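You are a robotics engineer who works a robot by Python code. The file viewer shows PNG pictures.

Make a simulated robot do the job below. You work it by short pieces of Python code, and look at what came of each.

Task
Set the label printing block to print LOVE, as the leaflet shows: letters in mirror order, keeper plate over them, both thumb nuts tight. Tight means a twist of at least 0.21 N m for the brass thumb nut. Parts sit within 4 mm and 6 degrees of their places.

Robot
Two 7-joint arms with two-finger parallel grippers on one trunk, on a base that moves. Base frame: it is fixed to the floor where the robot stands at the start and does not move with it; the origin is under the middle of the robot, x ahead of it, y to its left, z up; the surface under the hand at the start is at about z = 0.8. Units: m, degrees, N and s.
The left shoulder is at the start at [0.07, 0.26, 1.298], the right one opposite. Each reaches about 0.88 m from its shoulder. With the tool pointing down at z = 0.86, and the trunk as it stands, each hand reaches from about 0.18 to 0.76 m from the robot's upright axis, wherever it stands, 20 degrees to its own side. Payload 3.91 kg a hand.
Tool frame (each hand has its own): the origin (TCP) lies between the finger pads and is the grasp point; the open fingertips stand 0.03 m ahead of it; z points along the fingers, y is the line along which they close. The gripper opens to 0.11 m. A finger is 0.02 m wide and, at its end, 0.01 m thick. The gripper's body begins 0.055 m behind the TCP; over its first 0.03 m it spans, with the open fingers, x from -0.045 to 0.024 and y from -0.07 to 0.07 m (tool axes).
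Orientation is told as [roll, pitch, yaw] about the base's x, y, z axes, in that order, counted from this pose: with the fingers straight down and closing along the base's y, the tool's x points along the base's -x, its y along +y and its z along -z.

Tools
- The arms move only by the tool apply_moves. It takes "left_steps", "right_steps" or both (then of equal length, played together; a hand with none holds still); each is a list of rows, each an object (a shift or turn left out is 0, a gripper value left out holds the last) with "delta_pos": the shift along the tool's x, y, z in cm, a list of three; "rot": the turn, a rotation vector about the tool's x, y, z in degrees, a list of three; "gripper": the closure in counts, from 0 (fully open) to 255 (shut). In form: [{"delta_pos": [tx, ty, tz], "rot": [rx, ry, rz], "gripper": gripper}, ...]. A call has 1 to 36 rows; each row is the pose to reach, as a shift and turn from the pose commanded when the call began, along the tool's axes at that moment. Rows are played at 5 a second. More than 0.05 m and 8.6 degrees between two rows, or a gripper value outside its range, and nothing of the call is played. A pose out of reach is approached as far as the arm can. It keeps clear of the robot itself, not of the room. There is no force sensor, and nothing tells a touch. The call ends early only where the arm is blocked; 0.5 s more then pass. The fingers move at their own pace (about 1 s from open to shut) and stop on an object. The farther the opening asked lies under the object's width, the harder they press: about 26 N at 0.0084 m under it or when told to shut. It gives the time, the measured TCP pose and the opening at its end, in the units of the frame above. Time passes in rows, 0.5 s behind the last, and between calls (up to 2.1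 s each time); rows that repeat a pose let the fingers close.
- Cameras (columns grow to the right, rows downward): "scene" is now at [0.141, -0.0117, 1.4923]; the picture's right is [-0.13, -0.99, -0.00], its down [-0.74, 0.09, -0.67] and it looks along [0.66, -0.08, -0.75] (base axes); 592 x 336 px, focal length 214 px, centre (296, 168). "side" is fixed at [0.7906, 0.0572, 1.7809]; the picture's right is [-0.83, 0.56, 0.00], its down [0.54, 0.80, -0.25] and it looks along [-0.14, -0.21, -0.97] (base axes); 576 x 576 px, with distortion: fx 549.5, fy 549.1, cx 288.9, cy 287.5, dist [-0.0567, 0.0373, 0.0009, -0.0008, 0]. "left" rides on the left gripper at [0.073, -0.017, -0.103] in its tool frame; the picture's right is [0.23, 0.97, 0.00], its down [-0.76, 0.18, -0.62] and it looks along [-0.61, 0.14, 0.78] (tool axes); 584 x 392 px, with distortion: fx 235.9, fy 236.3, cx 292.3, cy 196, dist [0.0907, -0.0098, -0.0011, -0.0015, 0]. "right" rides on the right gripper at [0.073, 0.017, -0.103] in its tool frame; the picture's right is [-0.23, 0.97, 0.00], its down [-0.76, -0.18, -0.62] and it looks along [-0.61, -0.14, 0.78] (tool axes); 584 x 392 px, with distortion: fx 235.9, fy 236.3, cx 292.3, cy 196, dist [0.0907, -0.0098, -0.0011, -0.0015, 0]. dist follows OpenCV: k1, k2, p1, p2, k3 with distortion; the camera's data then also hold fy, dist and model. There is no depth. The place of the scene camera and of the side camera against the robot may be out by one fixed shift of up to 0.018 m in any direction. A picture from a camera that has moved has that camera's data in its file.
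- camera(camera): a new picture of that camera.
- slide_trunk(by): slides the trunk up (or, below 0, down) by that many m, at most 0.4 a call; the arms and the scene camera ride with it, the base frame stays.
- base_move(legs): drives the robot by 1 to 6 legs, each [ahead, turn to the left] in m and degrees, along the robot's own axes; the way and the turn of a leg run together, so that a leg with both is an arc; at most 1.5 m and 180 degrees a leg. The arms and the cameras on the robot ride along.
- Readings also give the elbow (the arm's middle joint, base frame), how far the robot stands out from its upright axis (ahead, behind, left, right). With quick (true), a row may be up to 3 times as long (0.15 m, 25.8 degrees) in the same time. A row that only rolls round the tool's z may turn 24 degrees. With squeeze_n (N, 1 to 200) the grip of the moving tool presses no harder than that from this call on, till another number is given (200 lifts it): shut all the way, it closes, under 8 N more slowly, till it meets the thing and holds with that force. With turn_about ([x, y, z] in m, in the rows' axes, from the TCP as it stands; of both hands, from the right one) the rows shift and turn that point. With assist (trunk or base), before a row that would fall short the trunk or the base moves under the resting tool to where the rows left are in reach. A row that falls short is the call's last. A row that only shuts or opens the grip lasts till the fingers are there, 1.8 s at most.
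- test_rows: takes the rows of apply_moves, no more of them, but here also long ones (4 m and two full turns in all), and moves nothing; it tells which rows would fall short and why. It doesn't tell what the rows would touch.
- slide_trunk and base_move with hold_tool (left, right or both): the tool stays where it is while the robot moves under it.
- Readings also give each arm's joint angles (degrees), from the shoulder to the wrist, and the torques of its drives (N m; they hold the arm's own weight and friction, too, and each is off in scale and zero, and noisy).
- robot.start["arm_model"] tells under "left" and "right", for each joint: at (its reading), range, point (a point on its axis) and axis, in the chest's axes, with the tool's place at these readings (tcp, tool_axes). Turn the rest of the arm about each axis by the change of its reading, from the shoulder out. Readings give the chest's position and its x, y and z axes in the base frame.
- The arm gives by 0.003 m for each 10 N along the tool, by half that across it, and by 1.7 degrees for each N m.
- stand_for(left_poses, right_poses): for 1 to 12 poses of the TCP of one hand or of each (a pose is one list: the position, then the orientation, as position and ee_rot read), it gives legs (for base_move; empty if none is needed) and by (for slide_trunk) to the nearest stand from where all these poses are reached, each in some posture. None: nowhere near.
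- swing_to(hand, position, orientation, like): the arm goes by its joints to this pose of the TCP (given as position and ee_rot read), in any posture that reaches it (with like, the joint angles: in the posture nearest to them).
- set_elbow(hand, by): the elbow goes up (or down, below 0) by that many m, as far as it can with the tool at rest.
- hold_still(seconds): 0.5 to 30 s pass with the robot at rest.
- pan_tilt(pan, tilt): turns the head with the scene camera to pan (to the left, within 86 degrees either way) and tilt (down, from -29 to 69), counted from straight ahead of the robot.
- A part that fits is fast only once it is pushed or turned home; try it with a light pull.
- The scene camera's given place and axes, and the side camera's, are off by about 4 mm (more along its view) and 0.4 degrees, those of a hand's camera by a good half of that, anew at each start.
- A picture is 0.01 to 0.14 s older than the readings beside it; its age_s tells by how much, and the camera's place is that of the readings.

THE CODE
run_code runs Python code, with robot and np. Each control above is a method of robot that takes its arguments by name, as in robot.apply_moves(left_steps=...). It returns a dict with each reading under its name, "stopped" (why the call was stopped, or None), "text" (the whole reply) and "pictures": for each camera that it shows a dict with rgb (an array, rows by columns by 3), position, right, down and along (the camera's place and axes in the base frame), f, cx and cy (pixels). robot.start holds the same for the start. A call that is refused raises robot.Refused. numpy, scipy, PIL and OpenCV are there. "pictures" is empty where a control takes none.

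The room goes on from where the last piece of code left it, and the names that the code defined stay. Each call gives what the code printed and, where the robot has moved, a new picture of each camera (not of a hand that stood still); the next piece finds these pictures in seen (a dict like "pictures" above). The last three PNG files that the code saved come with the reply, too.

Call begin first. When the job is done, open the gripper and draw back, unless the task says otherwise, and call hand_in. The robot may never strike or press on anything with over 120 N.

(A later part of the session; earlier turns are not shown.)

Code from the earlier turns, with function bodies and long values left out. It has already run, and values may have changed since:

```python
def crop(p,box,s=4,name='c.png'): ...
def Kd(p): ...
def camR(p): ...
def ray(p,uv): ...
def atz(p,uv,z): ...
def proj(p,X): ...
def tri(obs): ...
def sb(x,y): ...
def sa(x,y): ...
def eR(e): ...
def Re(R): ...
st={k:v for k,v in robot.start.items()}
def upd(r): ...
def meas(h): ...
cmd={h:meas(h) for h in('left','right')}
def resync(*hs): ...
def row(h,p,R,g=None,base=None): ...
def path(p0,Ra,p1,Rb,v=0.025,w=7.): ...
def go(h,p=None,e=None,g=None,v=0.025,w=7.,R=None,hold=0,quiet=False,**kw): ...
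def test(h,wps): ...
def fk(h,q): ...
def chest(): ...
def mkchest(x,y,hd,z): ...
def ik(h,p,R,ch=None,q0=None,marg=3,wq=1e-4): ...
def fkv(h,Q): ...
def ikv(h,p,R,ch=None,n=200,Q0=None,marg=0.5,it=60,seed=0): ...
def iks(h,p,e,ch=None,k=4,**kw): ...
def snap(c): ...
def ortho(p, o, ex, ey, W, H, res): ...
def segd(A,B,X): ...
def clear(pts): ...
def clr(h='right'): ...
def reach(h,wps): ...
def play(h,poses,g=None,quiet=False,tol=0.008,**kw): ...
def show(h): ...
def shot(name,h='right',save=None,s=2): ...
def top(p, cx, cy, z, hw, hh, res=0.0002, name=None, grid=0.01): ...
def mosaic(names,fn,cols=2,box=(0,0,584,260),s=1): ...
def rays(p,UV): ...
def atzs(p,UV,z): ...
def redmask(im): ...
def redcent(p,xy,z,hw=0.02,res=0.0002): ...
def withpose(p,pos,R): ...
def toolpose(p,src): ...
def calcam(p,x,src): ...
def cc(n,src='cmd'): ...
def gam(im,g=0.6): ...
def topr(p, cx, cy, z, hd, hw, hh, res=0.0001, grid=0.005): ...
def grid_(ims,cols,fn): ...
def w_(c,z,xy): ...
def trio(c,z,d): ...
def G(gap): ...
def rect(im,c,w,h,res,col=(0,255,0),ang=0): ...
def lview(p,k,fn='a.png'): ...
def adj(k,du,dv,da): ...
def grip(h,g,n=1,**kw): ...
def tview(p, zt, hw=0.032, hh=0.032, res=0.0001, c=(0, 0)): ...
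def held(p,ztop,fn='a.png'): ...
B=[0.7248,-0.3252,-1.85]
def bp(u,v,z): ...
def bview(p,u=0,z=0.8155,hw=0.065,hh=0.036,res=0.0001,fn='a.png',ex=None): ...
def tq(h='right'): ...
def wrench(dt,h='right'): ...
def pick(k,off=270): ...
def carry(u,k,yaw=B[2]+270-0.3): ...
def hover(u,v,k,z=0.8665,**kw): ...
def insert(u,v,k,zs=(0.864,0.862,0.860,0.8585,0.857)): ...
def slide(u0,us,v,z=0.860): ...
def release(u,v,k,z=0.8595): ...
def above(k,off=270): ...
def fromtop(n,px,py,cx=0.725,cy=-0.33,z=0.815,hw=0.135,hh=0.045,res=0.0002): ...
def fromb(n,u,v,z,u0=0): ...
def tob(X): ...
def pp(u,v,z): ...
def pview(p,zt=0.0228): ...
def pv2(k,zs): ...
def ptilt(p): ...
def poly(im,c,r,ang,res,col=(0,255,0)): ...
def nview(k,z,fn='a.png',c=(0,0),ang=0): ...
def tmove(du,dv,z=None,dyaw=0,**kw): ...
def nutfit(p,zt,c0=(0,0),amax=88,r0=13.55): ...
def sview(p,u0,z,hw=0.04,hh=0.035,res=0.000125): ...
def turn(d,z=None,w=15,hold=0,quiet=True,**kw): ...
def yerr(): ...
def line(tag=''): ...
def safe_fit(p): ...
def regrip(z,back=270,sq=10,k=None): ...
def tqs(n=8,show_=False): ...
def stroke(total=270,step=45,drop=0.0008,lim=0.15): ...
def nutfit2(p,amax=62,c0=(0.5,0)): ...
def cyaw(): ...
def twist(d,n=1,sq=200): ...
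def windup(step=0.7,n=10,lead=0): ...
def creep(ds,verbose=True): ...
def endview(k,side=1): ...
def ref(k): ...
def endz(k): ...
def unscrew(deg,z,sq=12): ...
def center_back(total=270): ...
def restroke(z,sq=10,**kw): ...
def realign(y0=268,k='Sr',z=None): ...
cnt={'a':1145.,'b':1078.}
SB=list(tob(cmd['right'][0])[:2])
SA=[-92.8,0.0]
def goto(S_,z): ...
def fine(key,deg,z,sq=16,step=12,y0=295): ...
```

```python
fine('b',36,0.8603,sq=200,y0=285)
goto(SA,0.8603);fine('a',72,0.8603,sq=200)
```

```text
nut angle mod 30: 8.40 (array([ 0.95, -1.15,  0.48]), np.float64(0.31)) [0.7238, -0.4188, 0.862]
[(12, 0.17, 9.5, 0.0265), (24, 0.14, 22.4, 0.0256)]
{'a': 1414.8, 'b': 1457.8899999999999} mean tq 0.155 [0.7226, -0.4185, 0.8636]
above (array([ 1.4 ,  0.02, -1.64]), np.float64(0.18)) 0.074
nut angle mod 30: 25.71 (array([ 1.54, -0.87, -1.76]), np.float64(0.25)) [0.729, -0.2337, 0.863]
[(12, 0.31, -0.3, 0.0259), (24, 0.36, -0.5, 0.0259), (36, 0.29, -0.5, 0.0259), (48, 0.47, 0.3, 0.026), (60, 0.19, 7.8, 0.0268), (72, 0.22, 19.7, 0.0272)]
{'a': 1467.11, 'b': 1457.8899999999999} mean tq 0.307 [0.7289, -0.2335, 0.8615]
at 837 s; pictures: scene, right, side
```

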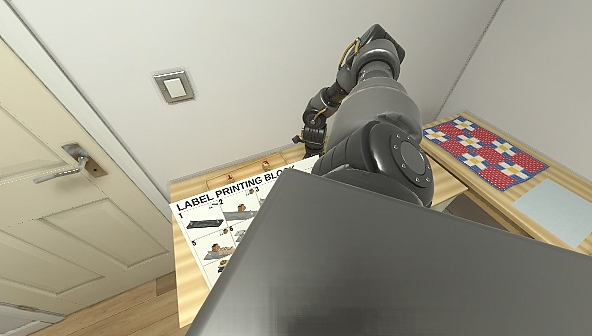

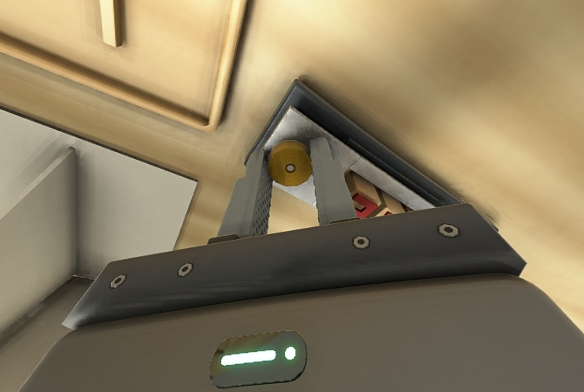

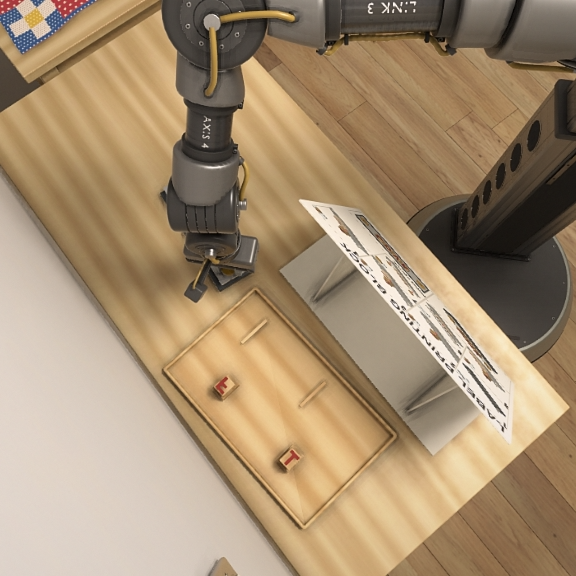

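```python
goto(SB,0.8603)
for y0 in (270,240,210):
    fine('b',60,0.8603,sq=200,y0=y0)
    if cnt['b']>1500: break
```

```text
above (array([ 2.25, -0.21,  6.53]), np.float64(0.26)) 0.178
nut angle mod 30: 5.60 (array([ 1.36, -0.26, -0.59]), np.float64(0.19)) [0.7226, -0.4183, 0.8623]
[(12, 0.14, 11.6, 0.0267)]
{'a': 1467.11, 'b': 1458.33} mean tq 0.140 [0.7225, -0.4184, 0.8618]
nut angle mod 30: 5.52 (array([ 0.68, -0.11, -0.33]), np.float64(0.1)) [0.7223, -0.4188, 0.8627]
[(12, 0.28, -0.3, 0.0259), (24, 0.22, -0.3, 0.0259), (36, 0.32, -0.6, 0.0259), (48, 0.31, 0.1, 0.0259), (60, 0.31, -0.1, 0.0259)]
{'a': 1467.11, 'b': 1518.3999999999999} mean tq 0.288 [0.7217, -0.4194, 0.8623]
at 855 s; pictures: scene, right, side
```

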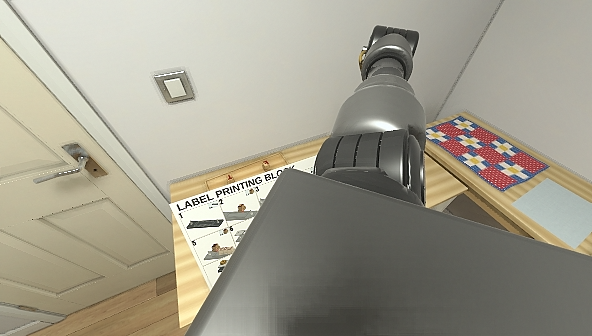

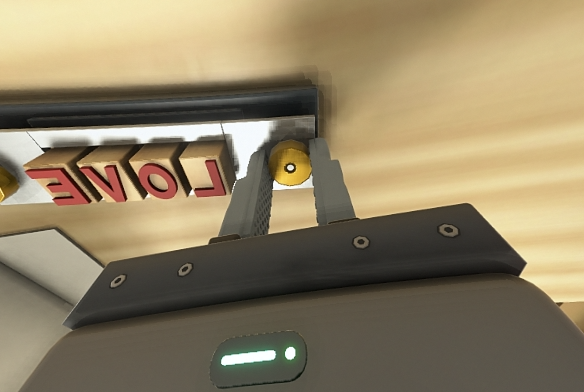

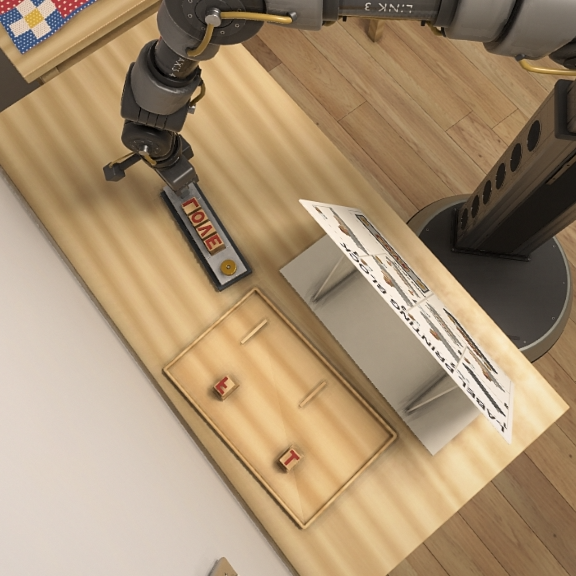

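```python
for i in range(4):
    turn(-8);print(tq()[6],st['right_finger_gap'],nutfit2(shot('St')))
    if i>=2 and tq()[6]>0.33: break
upd(robot.apply_moves(right_steps=[{'gripper':G(0.035)}]*2));print('zero',tqs(10)[6]);shot('bfin')
goto(SA,0.8603)
for y0 in (285,255):
    if not fine('a',24,0.8603,sq=200,step=8,y0=y0): break
```

```text
0.31 0.0259 (array([ 0.29, -0.03,  0.05]), np.float64(0.15))
0.46 0.0259 (array([ 0.55, -0.12,  0.38]), np.float64(0.48))
0.46 0.0259 None
zero 0.02
above (array([ 2.78, -1.26,  8.46]), np.float64(0.19)) 0.073
Traceback (most recent call last):
  File "code107", line 6, in <module>
    goto(SA,0.8603)
    ~~~~^^^^^^^^^^^
  File "code101", line 24, in goto
    f=nutfit(shot('Sg'),0.875-0.839);print('above',f,clr());assert np.abs(f[0][:2]).max()<2.5
                                                                   ^^^^^^^^^^^^^^^^^^^^^^^^^^
AssertionError
at 866 s; pictures: scene, right, side
```

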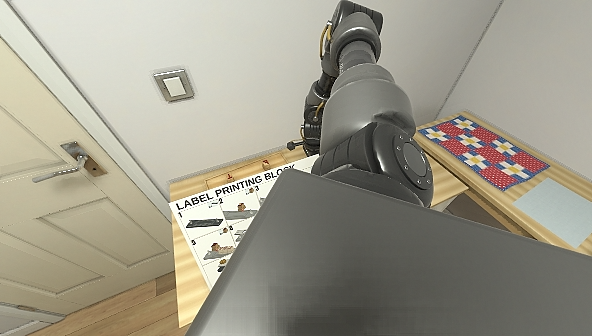

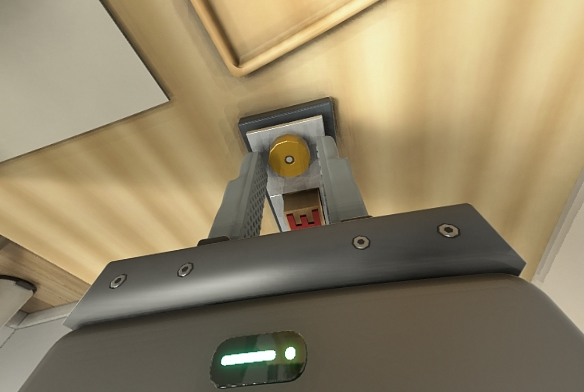

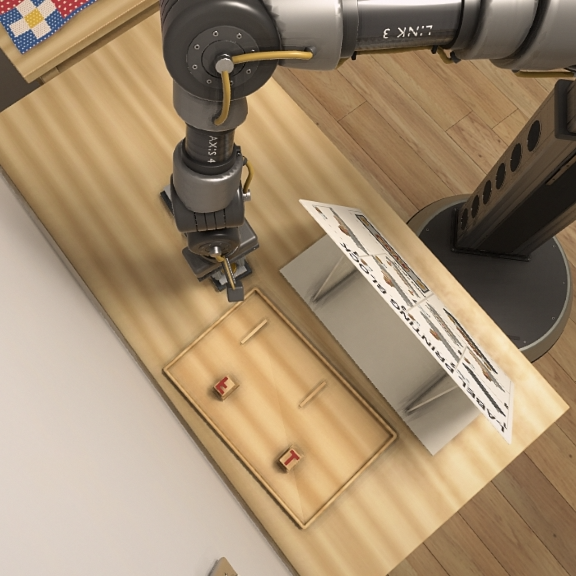

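```python
r = robot.camera(camera='right')
print(r['text'][:1500])
```

```text
taken
at 866 s; pictures: none, as the robot has not moved
```

```python
print(st['right_position'], st['right_finger_gap'], cyaw())
tmove(0.8,-1,0.8603,v=0.005)
p=shot('chkA',save='chkA.png')
print(safe_fit(p))
print(tqs(4))
```

```text
[0.7308, -0.2306, 0.8763] 0.035 -91.99999999999962
right t 867.6 p [0.7271, -0.234, 0.8637] e [0.2, -0.1, -92.0] gap 0.035 q [ -52  103  -14   95  -23    3 -118] clr 0.071 err mm [ 0.3 -0.8  3.4] deg [-0.11 -0.2   0.  ]
(array([0.08, 1.06, 7.94]), np.float64(0.17))
[ 5.7325 13.2775  3.1025 -2.0475  0.05    0.03    0.0275]
at 869 s; pictures: scene, right, side, chkA.png
```

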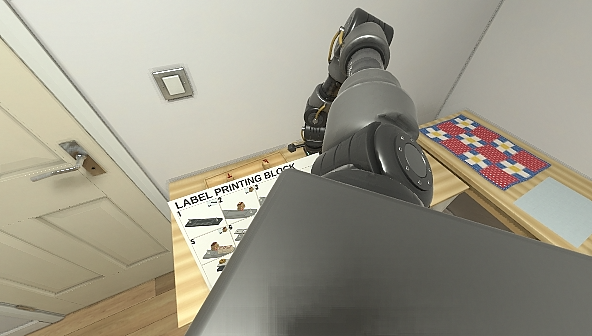

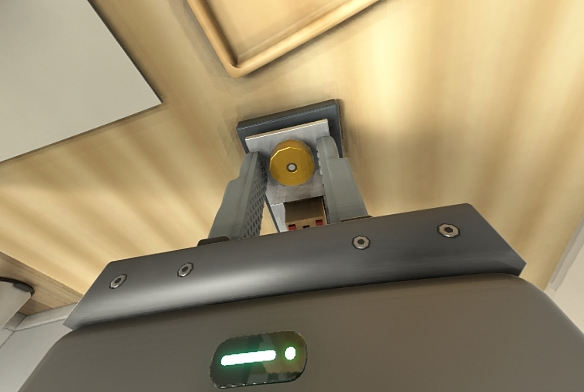

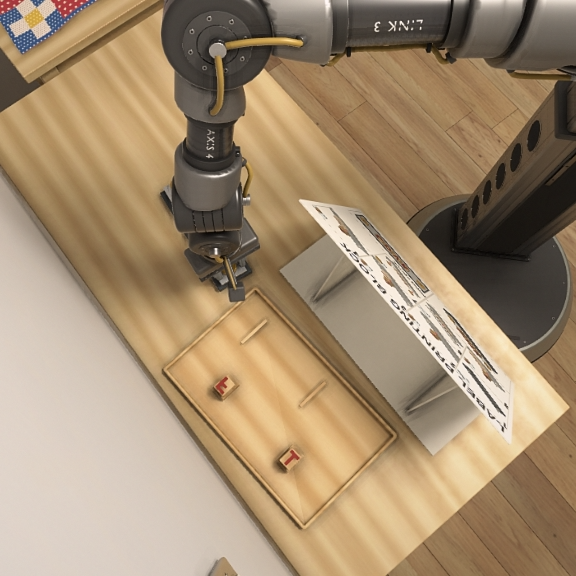

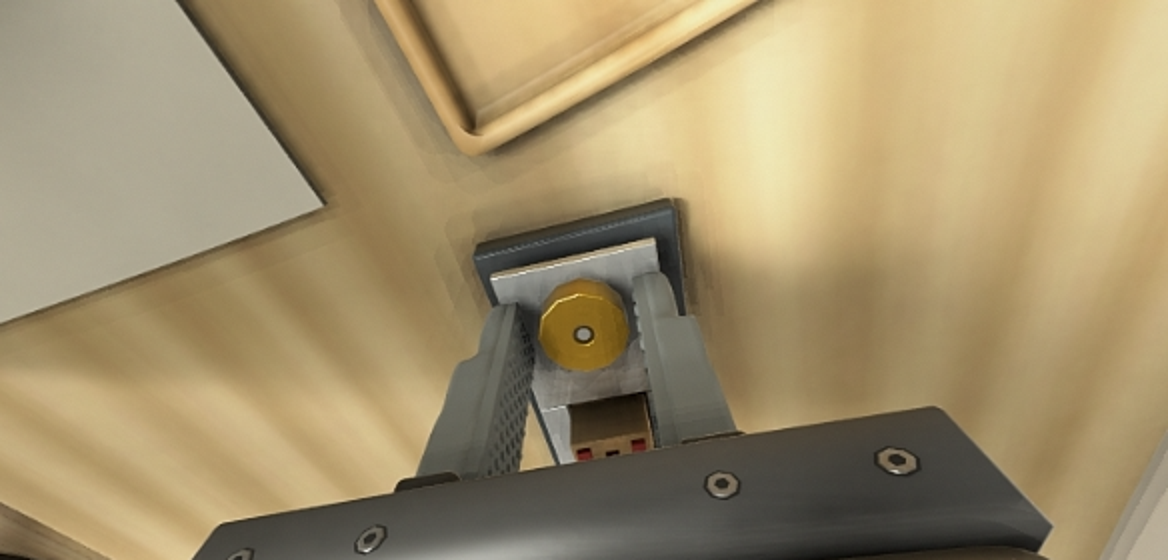

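```python
print(st['right_position'], cmd['right'][0])
tmove(0,0.5,0.8603,hold=2)
print(st['right_position'])
sl=fine('a',16,0.8603,sq=200,step=4,y0=275)
print(sl)
print(tqs(5,True))
p=shot('chkA2',save='chkA2.png')
```

```text
[0.7272, -0.2339, 0.8636] [ 0.7268 -0.2332  0.8603]
right t 869.4 p [0.7289, -0.2315, 0.8628] e [0.2, -0.1, -92.0] gap 0.035 q [ -53  103  -13   95  -23    3 -118] clr 0.072 err mm [1.6 1.7 2.5] deg [-0.11 -0.2   0.  ]
[0.7289, -0.2315, 0.8628]
nut angle mod 30: 5.92 (array([0.61, 0.53, 0.14]), np.float64(0.23)) [0.7288, -0.2337, 0.8609]
[(4, 0.24, 2.6, 0.0269), (8, 0.24, 6.4, 0.0268), (12, 0.16, 9.8, 0.0268)]
{'a': 1469.28, 'b': 1518.3999999999999} mean tq 0.213 [0.7296, -0.2335, 0.8626]
True
[0.1  0.18 0.09 0.02 0.12] 874.9
[ 3.994 12.598  1.69  -0.718 -1.094  0.374  0.102]
at 875 s; pictures: scene, right, side, chkA2.png
```

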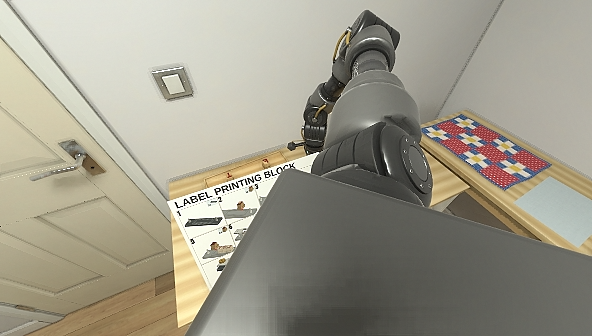

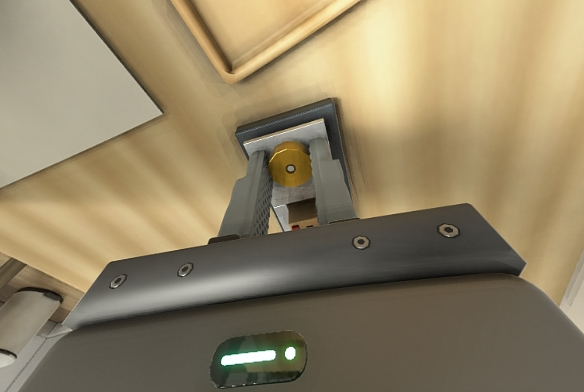

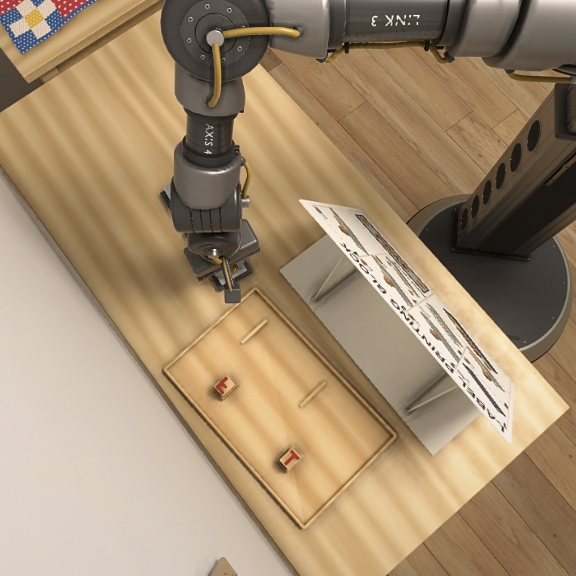

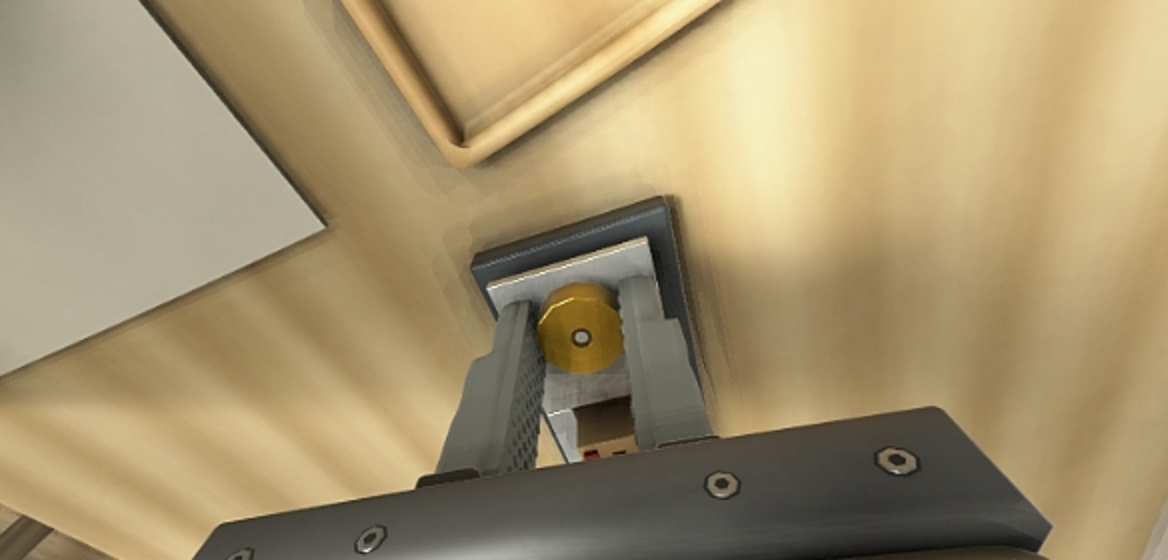

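```python
sl=fine('a',24,0.8598,sq=200,step=4,y0=245)
print(sl)
print(tqs(5,True))
p=shot('chkA3',save='chkA3.png')
```

```text
nut angle mod 30: 5.50 (array([1.51, 0.04, 1.79]), np.float64(0.23)) [0.7287, -0.2334, 0.8613]
[(4, 0.2, 5.9, 0.027), (8, 0.19, 8.5, 0.0268), (12, 0.12, 12.0, 0.0264)]
{'a': 1469.31, 'b': 1518.3999999999999} mean tq 0.170 [0.7288, -0.2335, 0.8612]
True
[ 0.14  0.17 -0.04  0.02 -0.05] 881.7
[ 5.55  14.202  4.26  -2.316  0.298 -0.054  0.048]
at 882 s; pictures: scene, side, chkA3.png
```

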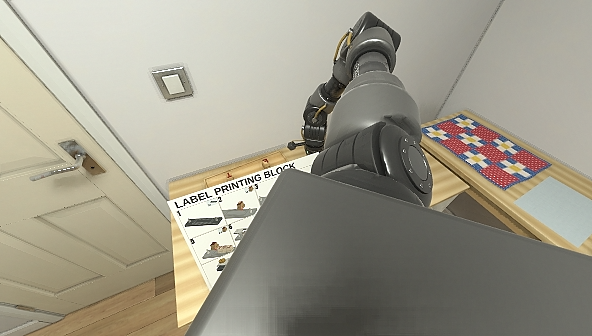

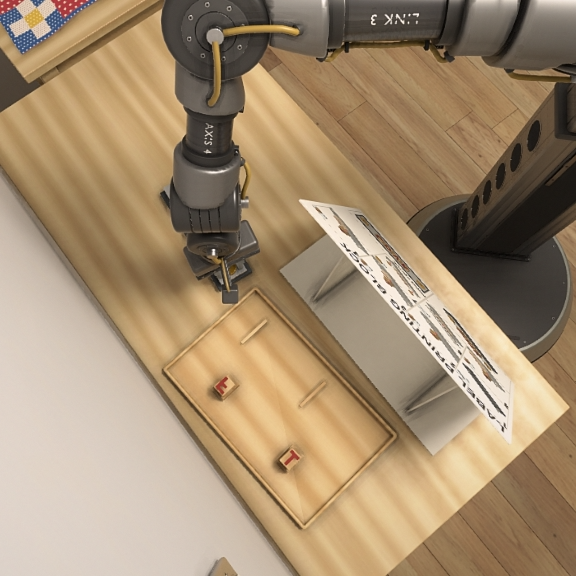

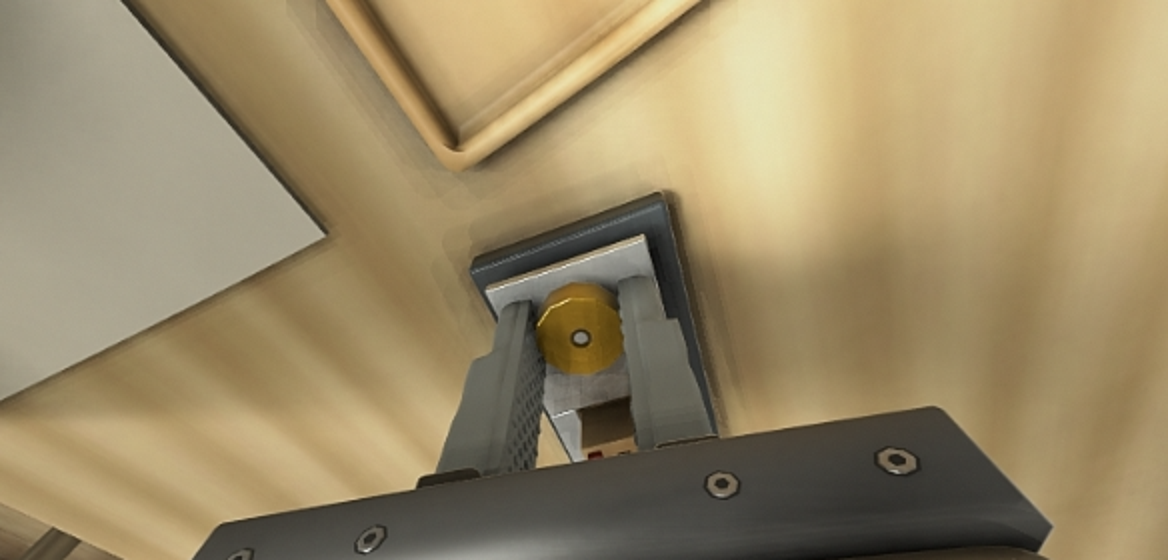

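```python
sl=fine('a',24,0.8598,sq=200,step=8,y0=305)
print(sl)
sl=fine('a',24,0.8598,sq=200,step=8,y0=245)
print(sl)
p=shot('chkA4',save='chkA4.png')
```

```text
nut angle mod 30: 5.01 (array([ 0.9 , -0.54,  0.16]), np.float64(0.24)) [0.7296, -0.2338, 0.8622]
[(8, 0.31, 5.9, 0.0255), (16, 0.55, 7.5, 0.0255), (24, 0.56, None, 0.0255)]
{'a': 1485.82, 'b': 1518.3999999999999} mean tq 0.473 [0.7287, -0.234, 0.8612]
False
nut angle mod 30: 21.90 (array([ 1.87, -0.99,  0.56]), np.float64(0.09)) [0.7301, -0.2336, 0.8616]
[(8, 0.36, 6.7, 0.0269), (16, 0.3, 13.8, 0.027)]
{'a': 1488.02, 'b': 1518.3999999999999} mean tq 0.330 [0.729, -0.234, 0.8622]
True
at 894 s; pictures: scene, right, side, chkA4.png
```

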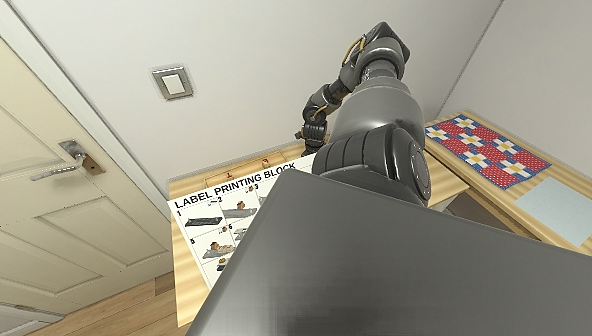

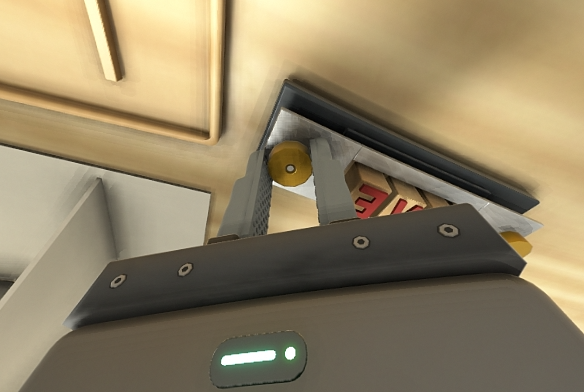

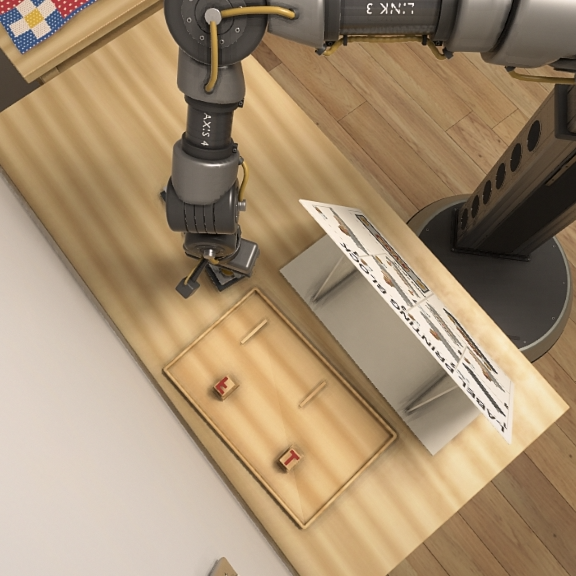

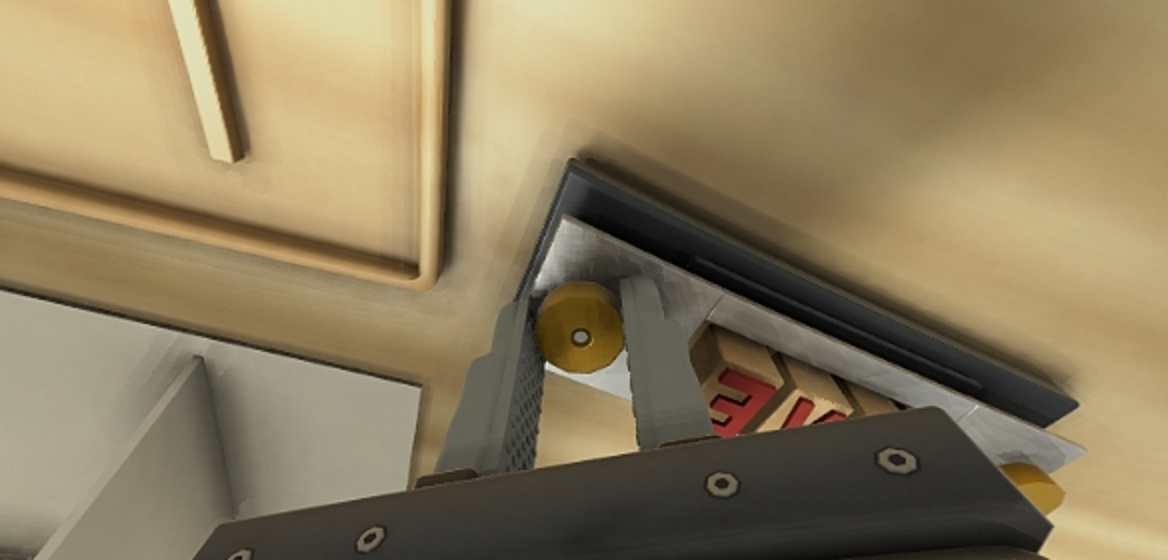

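```python
upd(robot.apply_moves(right_steps=[{'gripper':G(0.036)}]*3))
print(st['right_finger_gap'])
tmove(0,0,0.92,v=0.012)
go('right',(0.69,-0.325,0.92),(0,0,180),w=8.4,hold=3)
p=shot('row4',save='row4.png')
from PIL import Image
ims=[np.array(gam(topr(cc(k),*B[:2],0.8265,B[2],0.12,0.04,0.00018),0.8)) for k in ('row2','row4')]
print([i.shape for i in ims])
Image.fromarray(np.vstack(ims).astype(np.uint8)).save('cmp.png')
```

```text
0.0359
right t 896.4 p [0.731, -0.2344, 0.9229] e [0.1, -0.1, -144.5] gap 0.0359 q [-28 109 -36 102 -24   6 -63] clr 0.076 err mm [ 3.7 -1.2  2.9] deg [-0.14  0.02  0.16]
right t 898.0 p [0.6941, -0.3247, 0.9239] e [0.0, -0.1, -179.7] gap 0.0359 q [-16 110 -64 102  -8   8 -34] clr 0.104 err mm [4.1 0.3 3.9] deg [-0.   0.1  0.3]
[(444, 1333, 3), (444, 1333, 3)]
at 898 s; pictures: scene, right, side, row4.png, cmp.png
```

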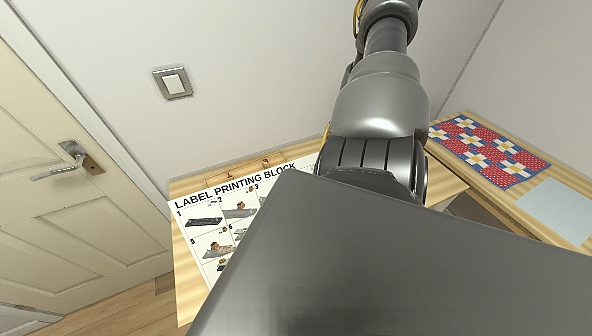

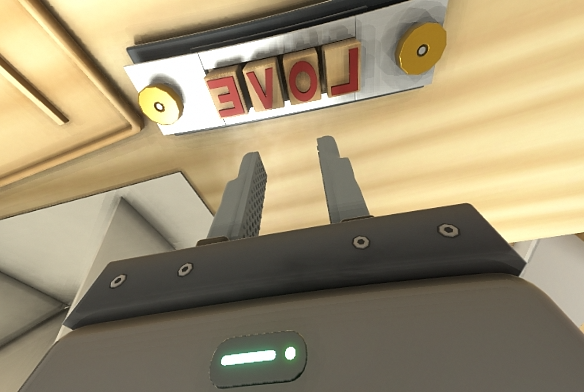

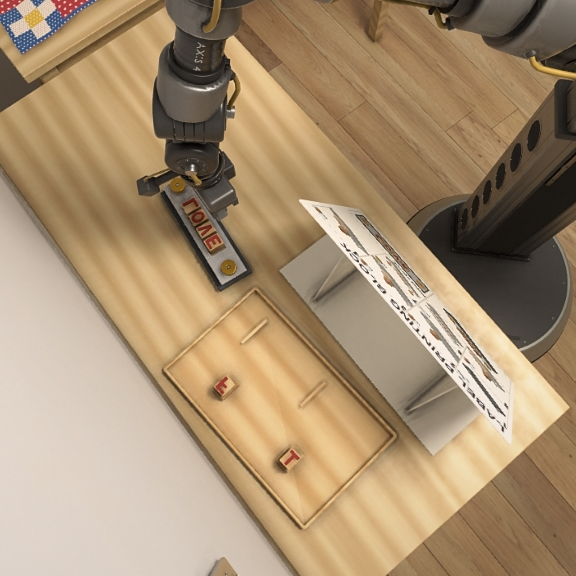

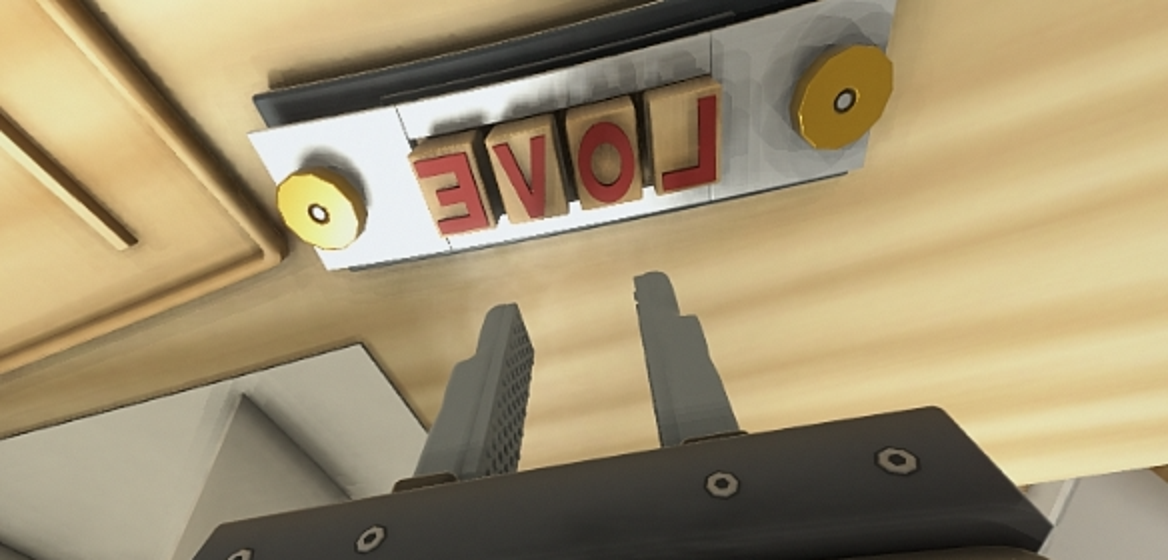

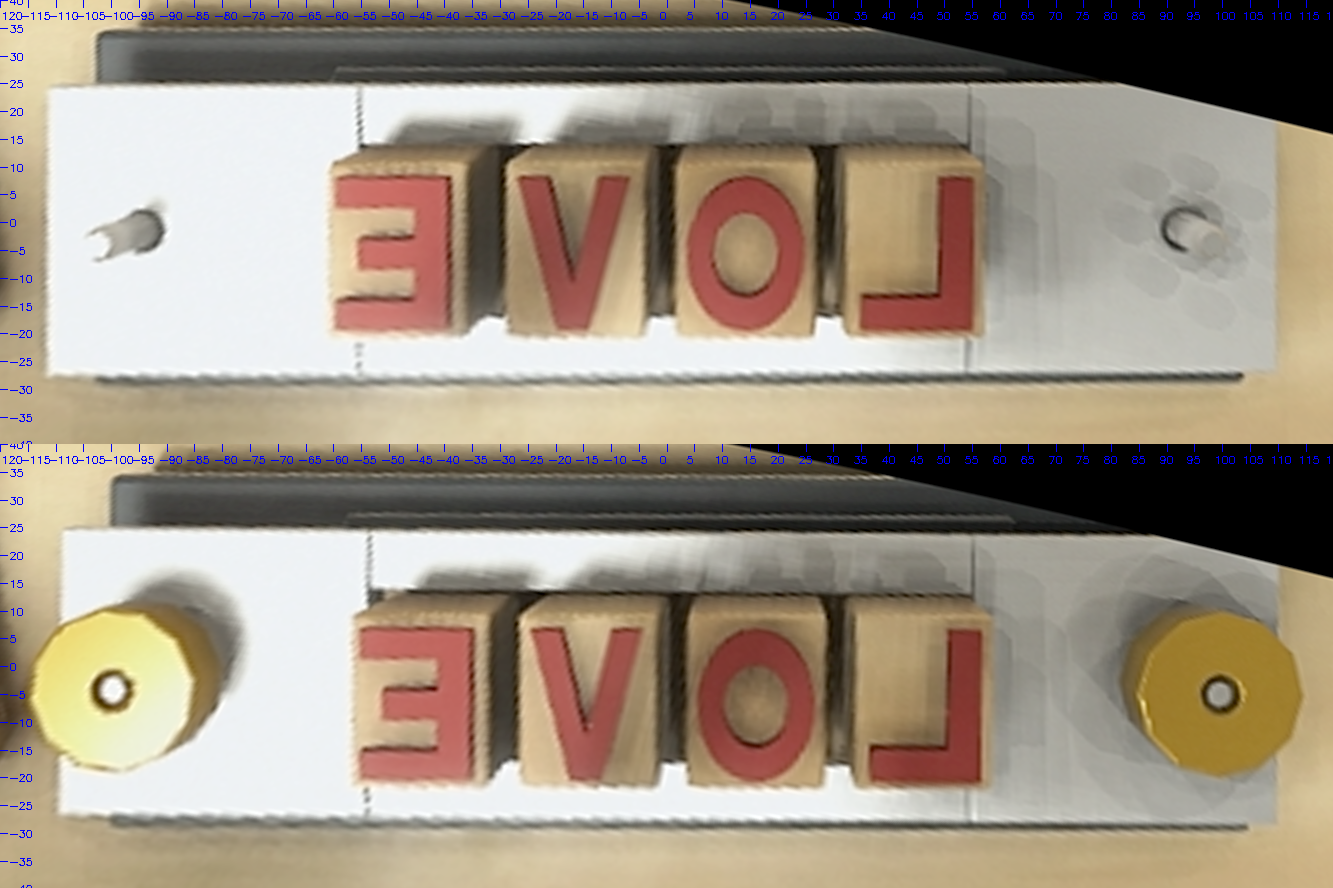

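```python
go('right',(0.68,-0.36,0.97),(0,0,180),hold=1)
go('right',(0.56,-0.47,1.03),(0,0,180),hold=1)
upd(robot.apply_moves(right_steps=[{'gripper':0}]*3))
print(st['right_position'],st['right_finger_gap'],st['left_position'],st['left_finger_gap'])
upd(robot.hold_still(seconds=2))
r=robot.camera(camera='side');p=r['pictures']['side']
Image.fromarray(p['rgb'][140:320,130:310]).resize((900,900),Image.LANCZOS).save('final_side.png')
```

```text
right t 899.0 p [0.6816, -0.3602, 0.9738] e [0.0, -0.1, -179.7] gap 0.0359 q [-13 117 -76 104   0  12 -36] clr 0.134 err mm [ 1.6 -0.2  3.8] deg [-0.   0.1  0.3]
right t 901.0 p [0.5627, -0.4729, 1.0332] e [-0.1, -0.1, -179.7] gap 0.0359 q [  -3  121 -114  108   25   15  -49] clr 0.246 err mm [ 2.7 -2.9  3.2] deg [0.1 0.1 0.3]
[0.5626, -0.4729, 1.0332] 0.1097 [0.3868, 0.5248, 1.1982] 0.1101
at 904 s; pictures: scene, right, side, final_side.png
```

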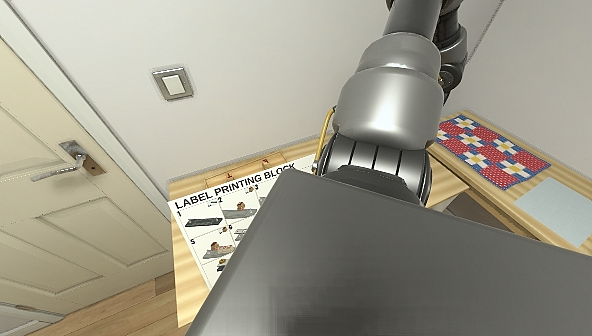

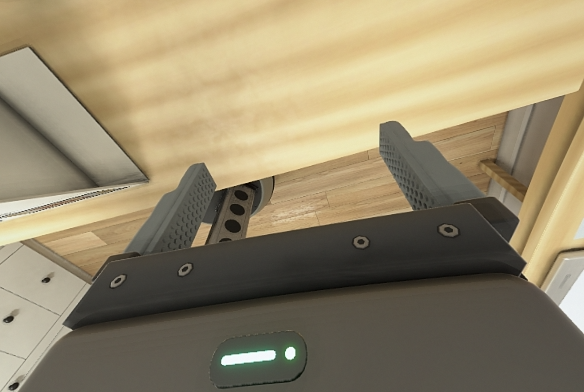

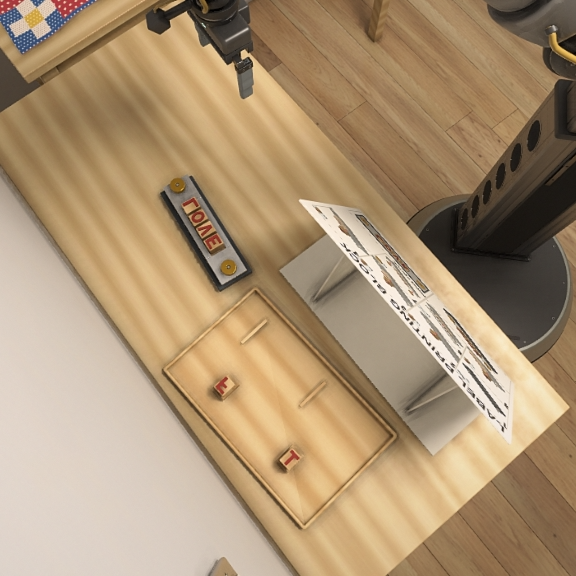

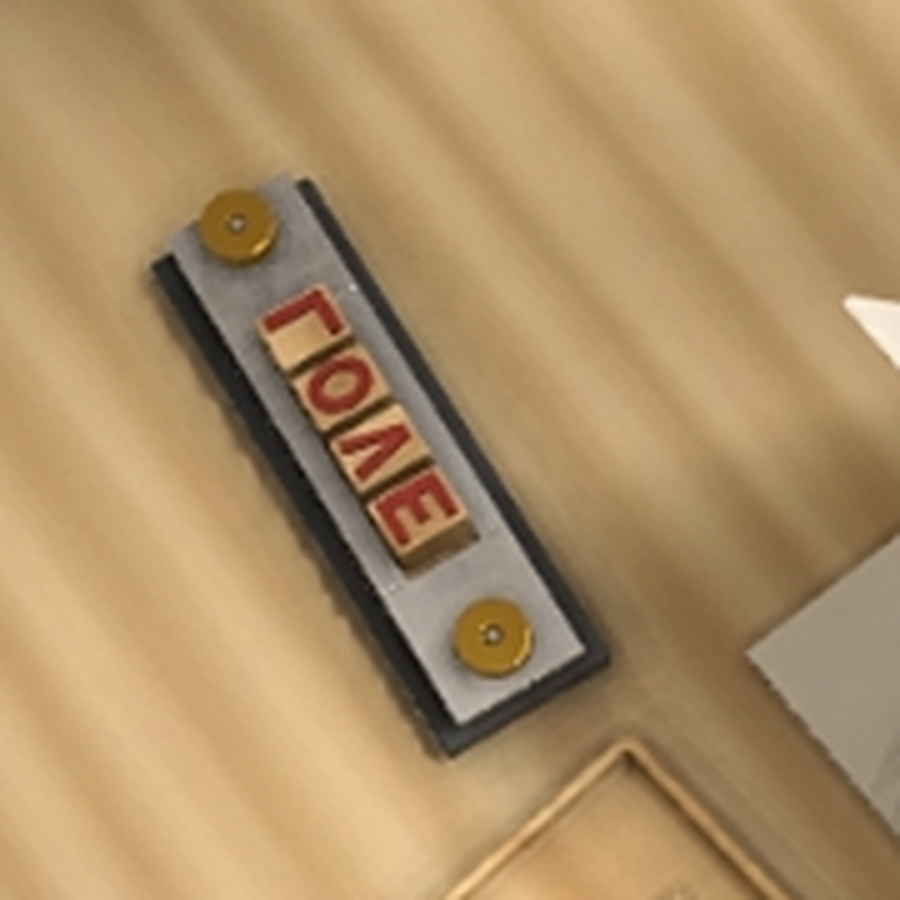

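Request:
hand_in()

```text
Handed in.
```

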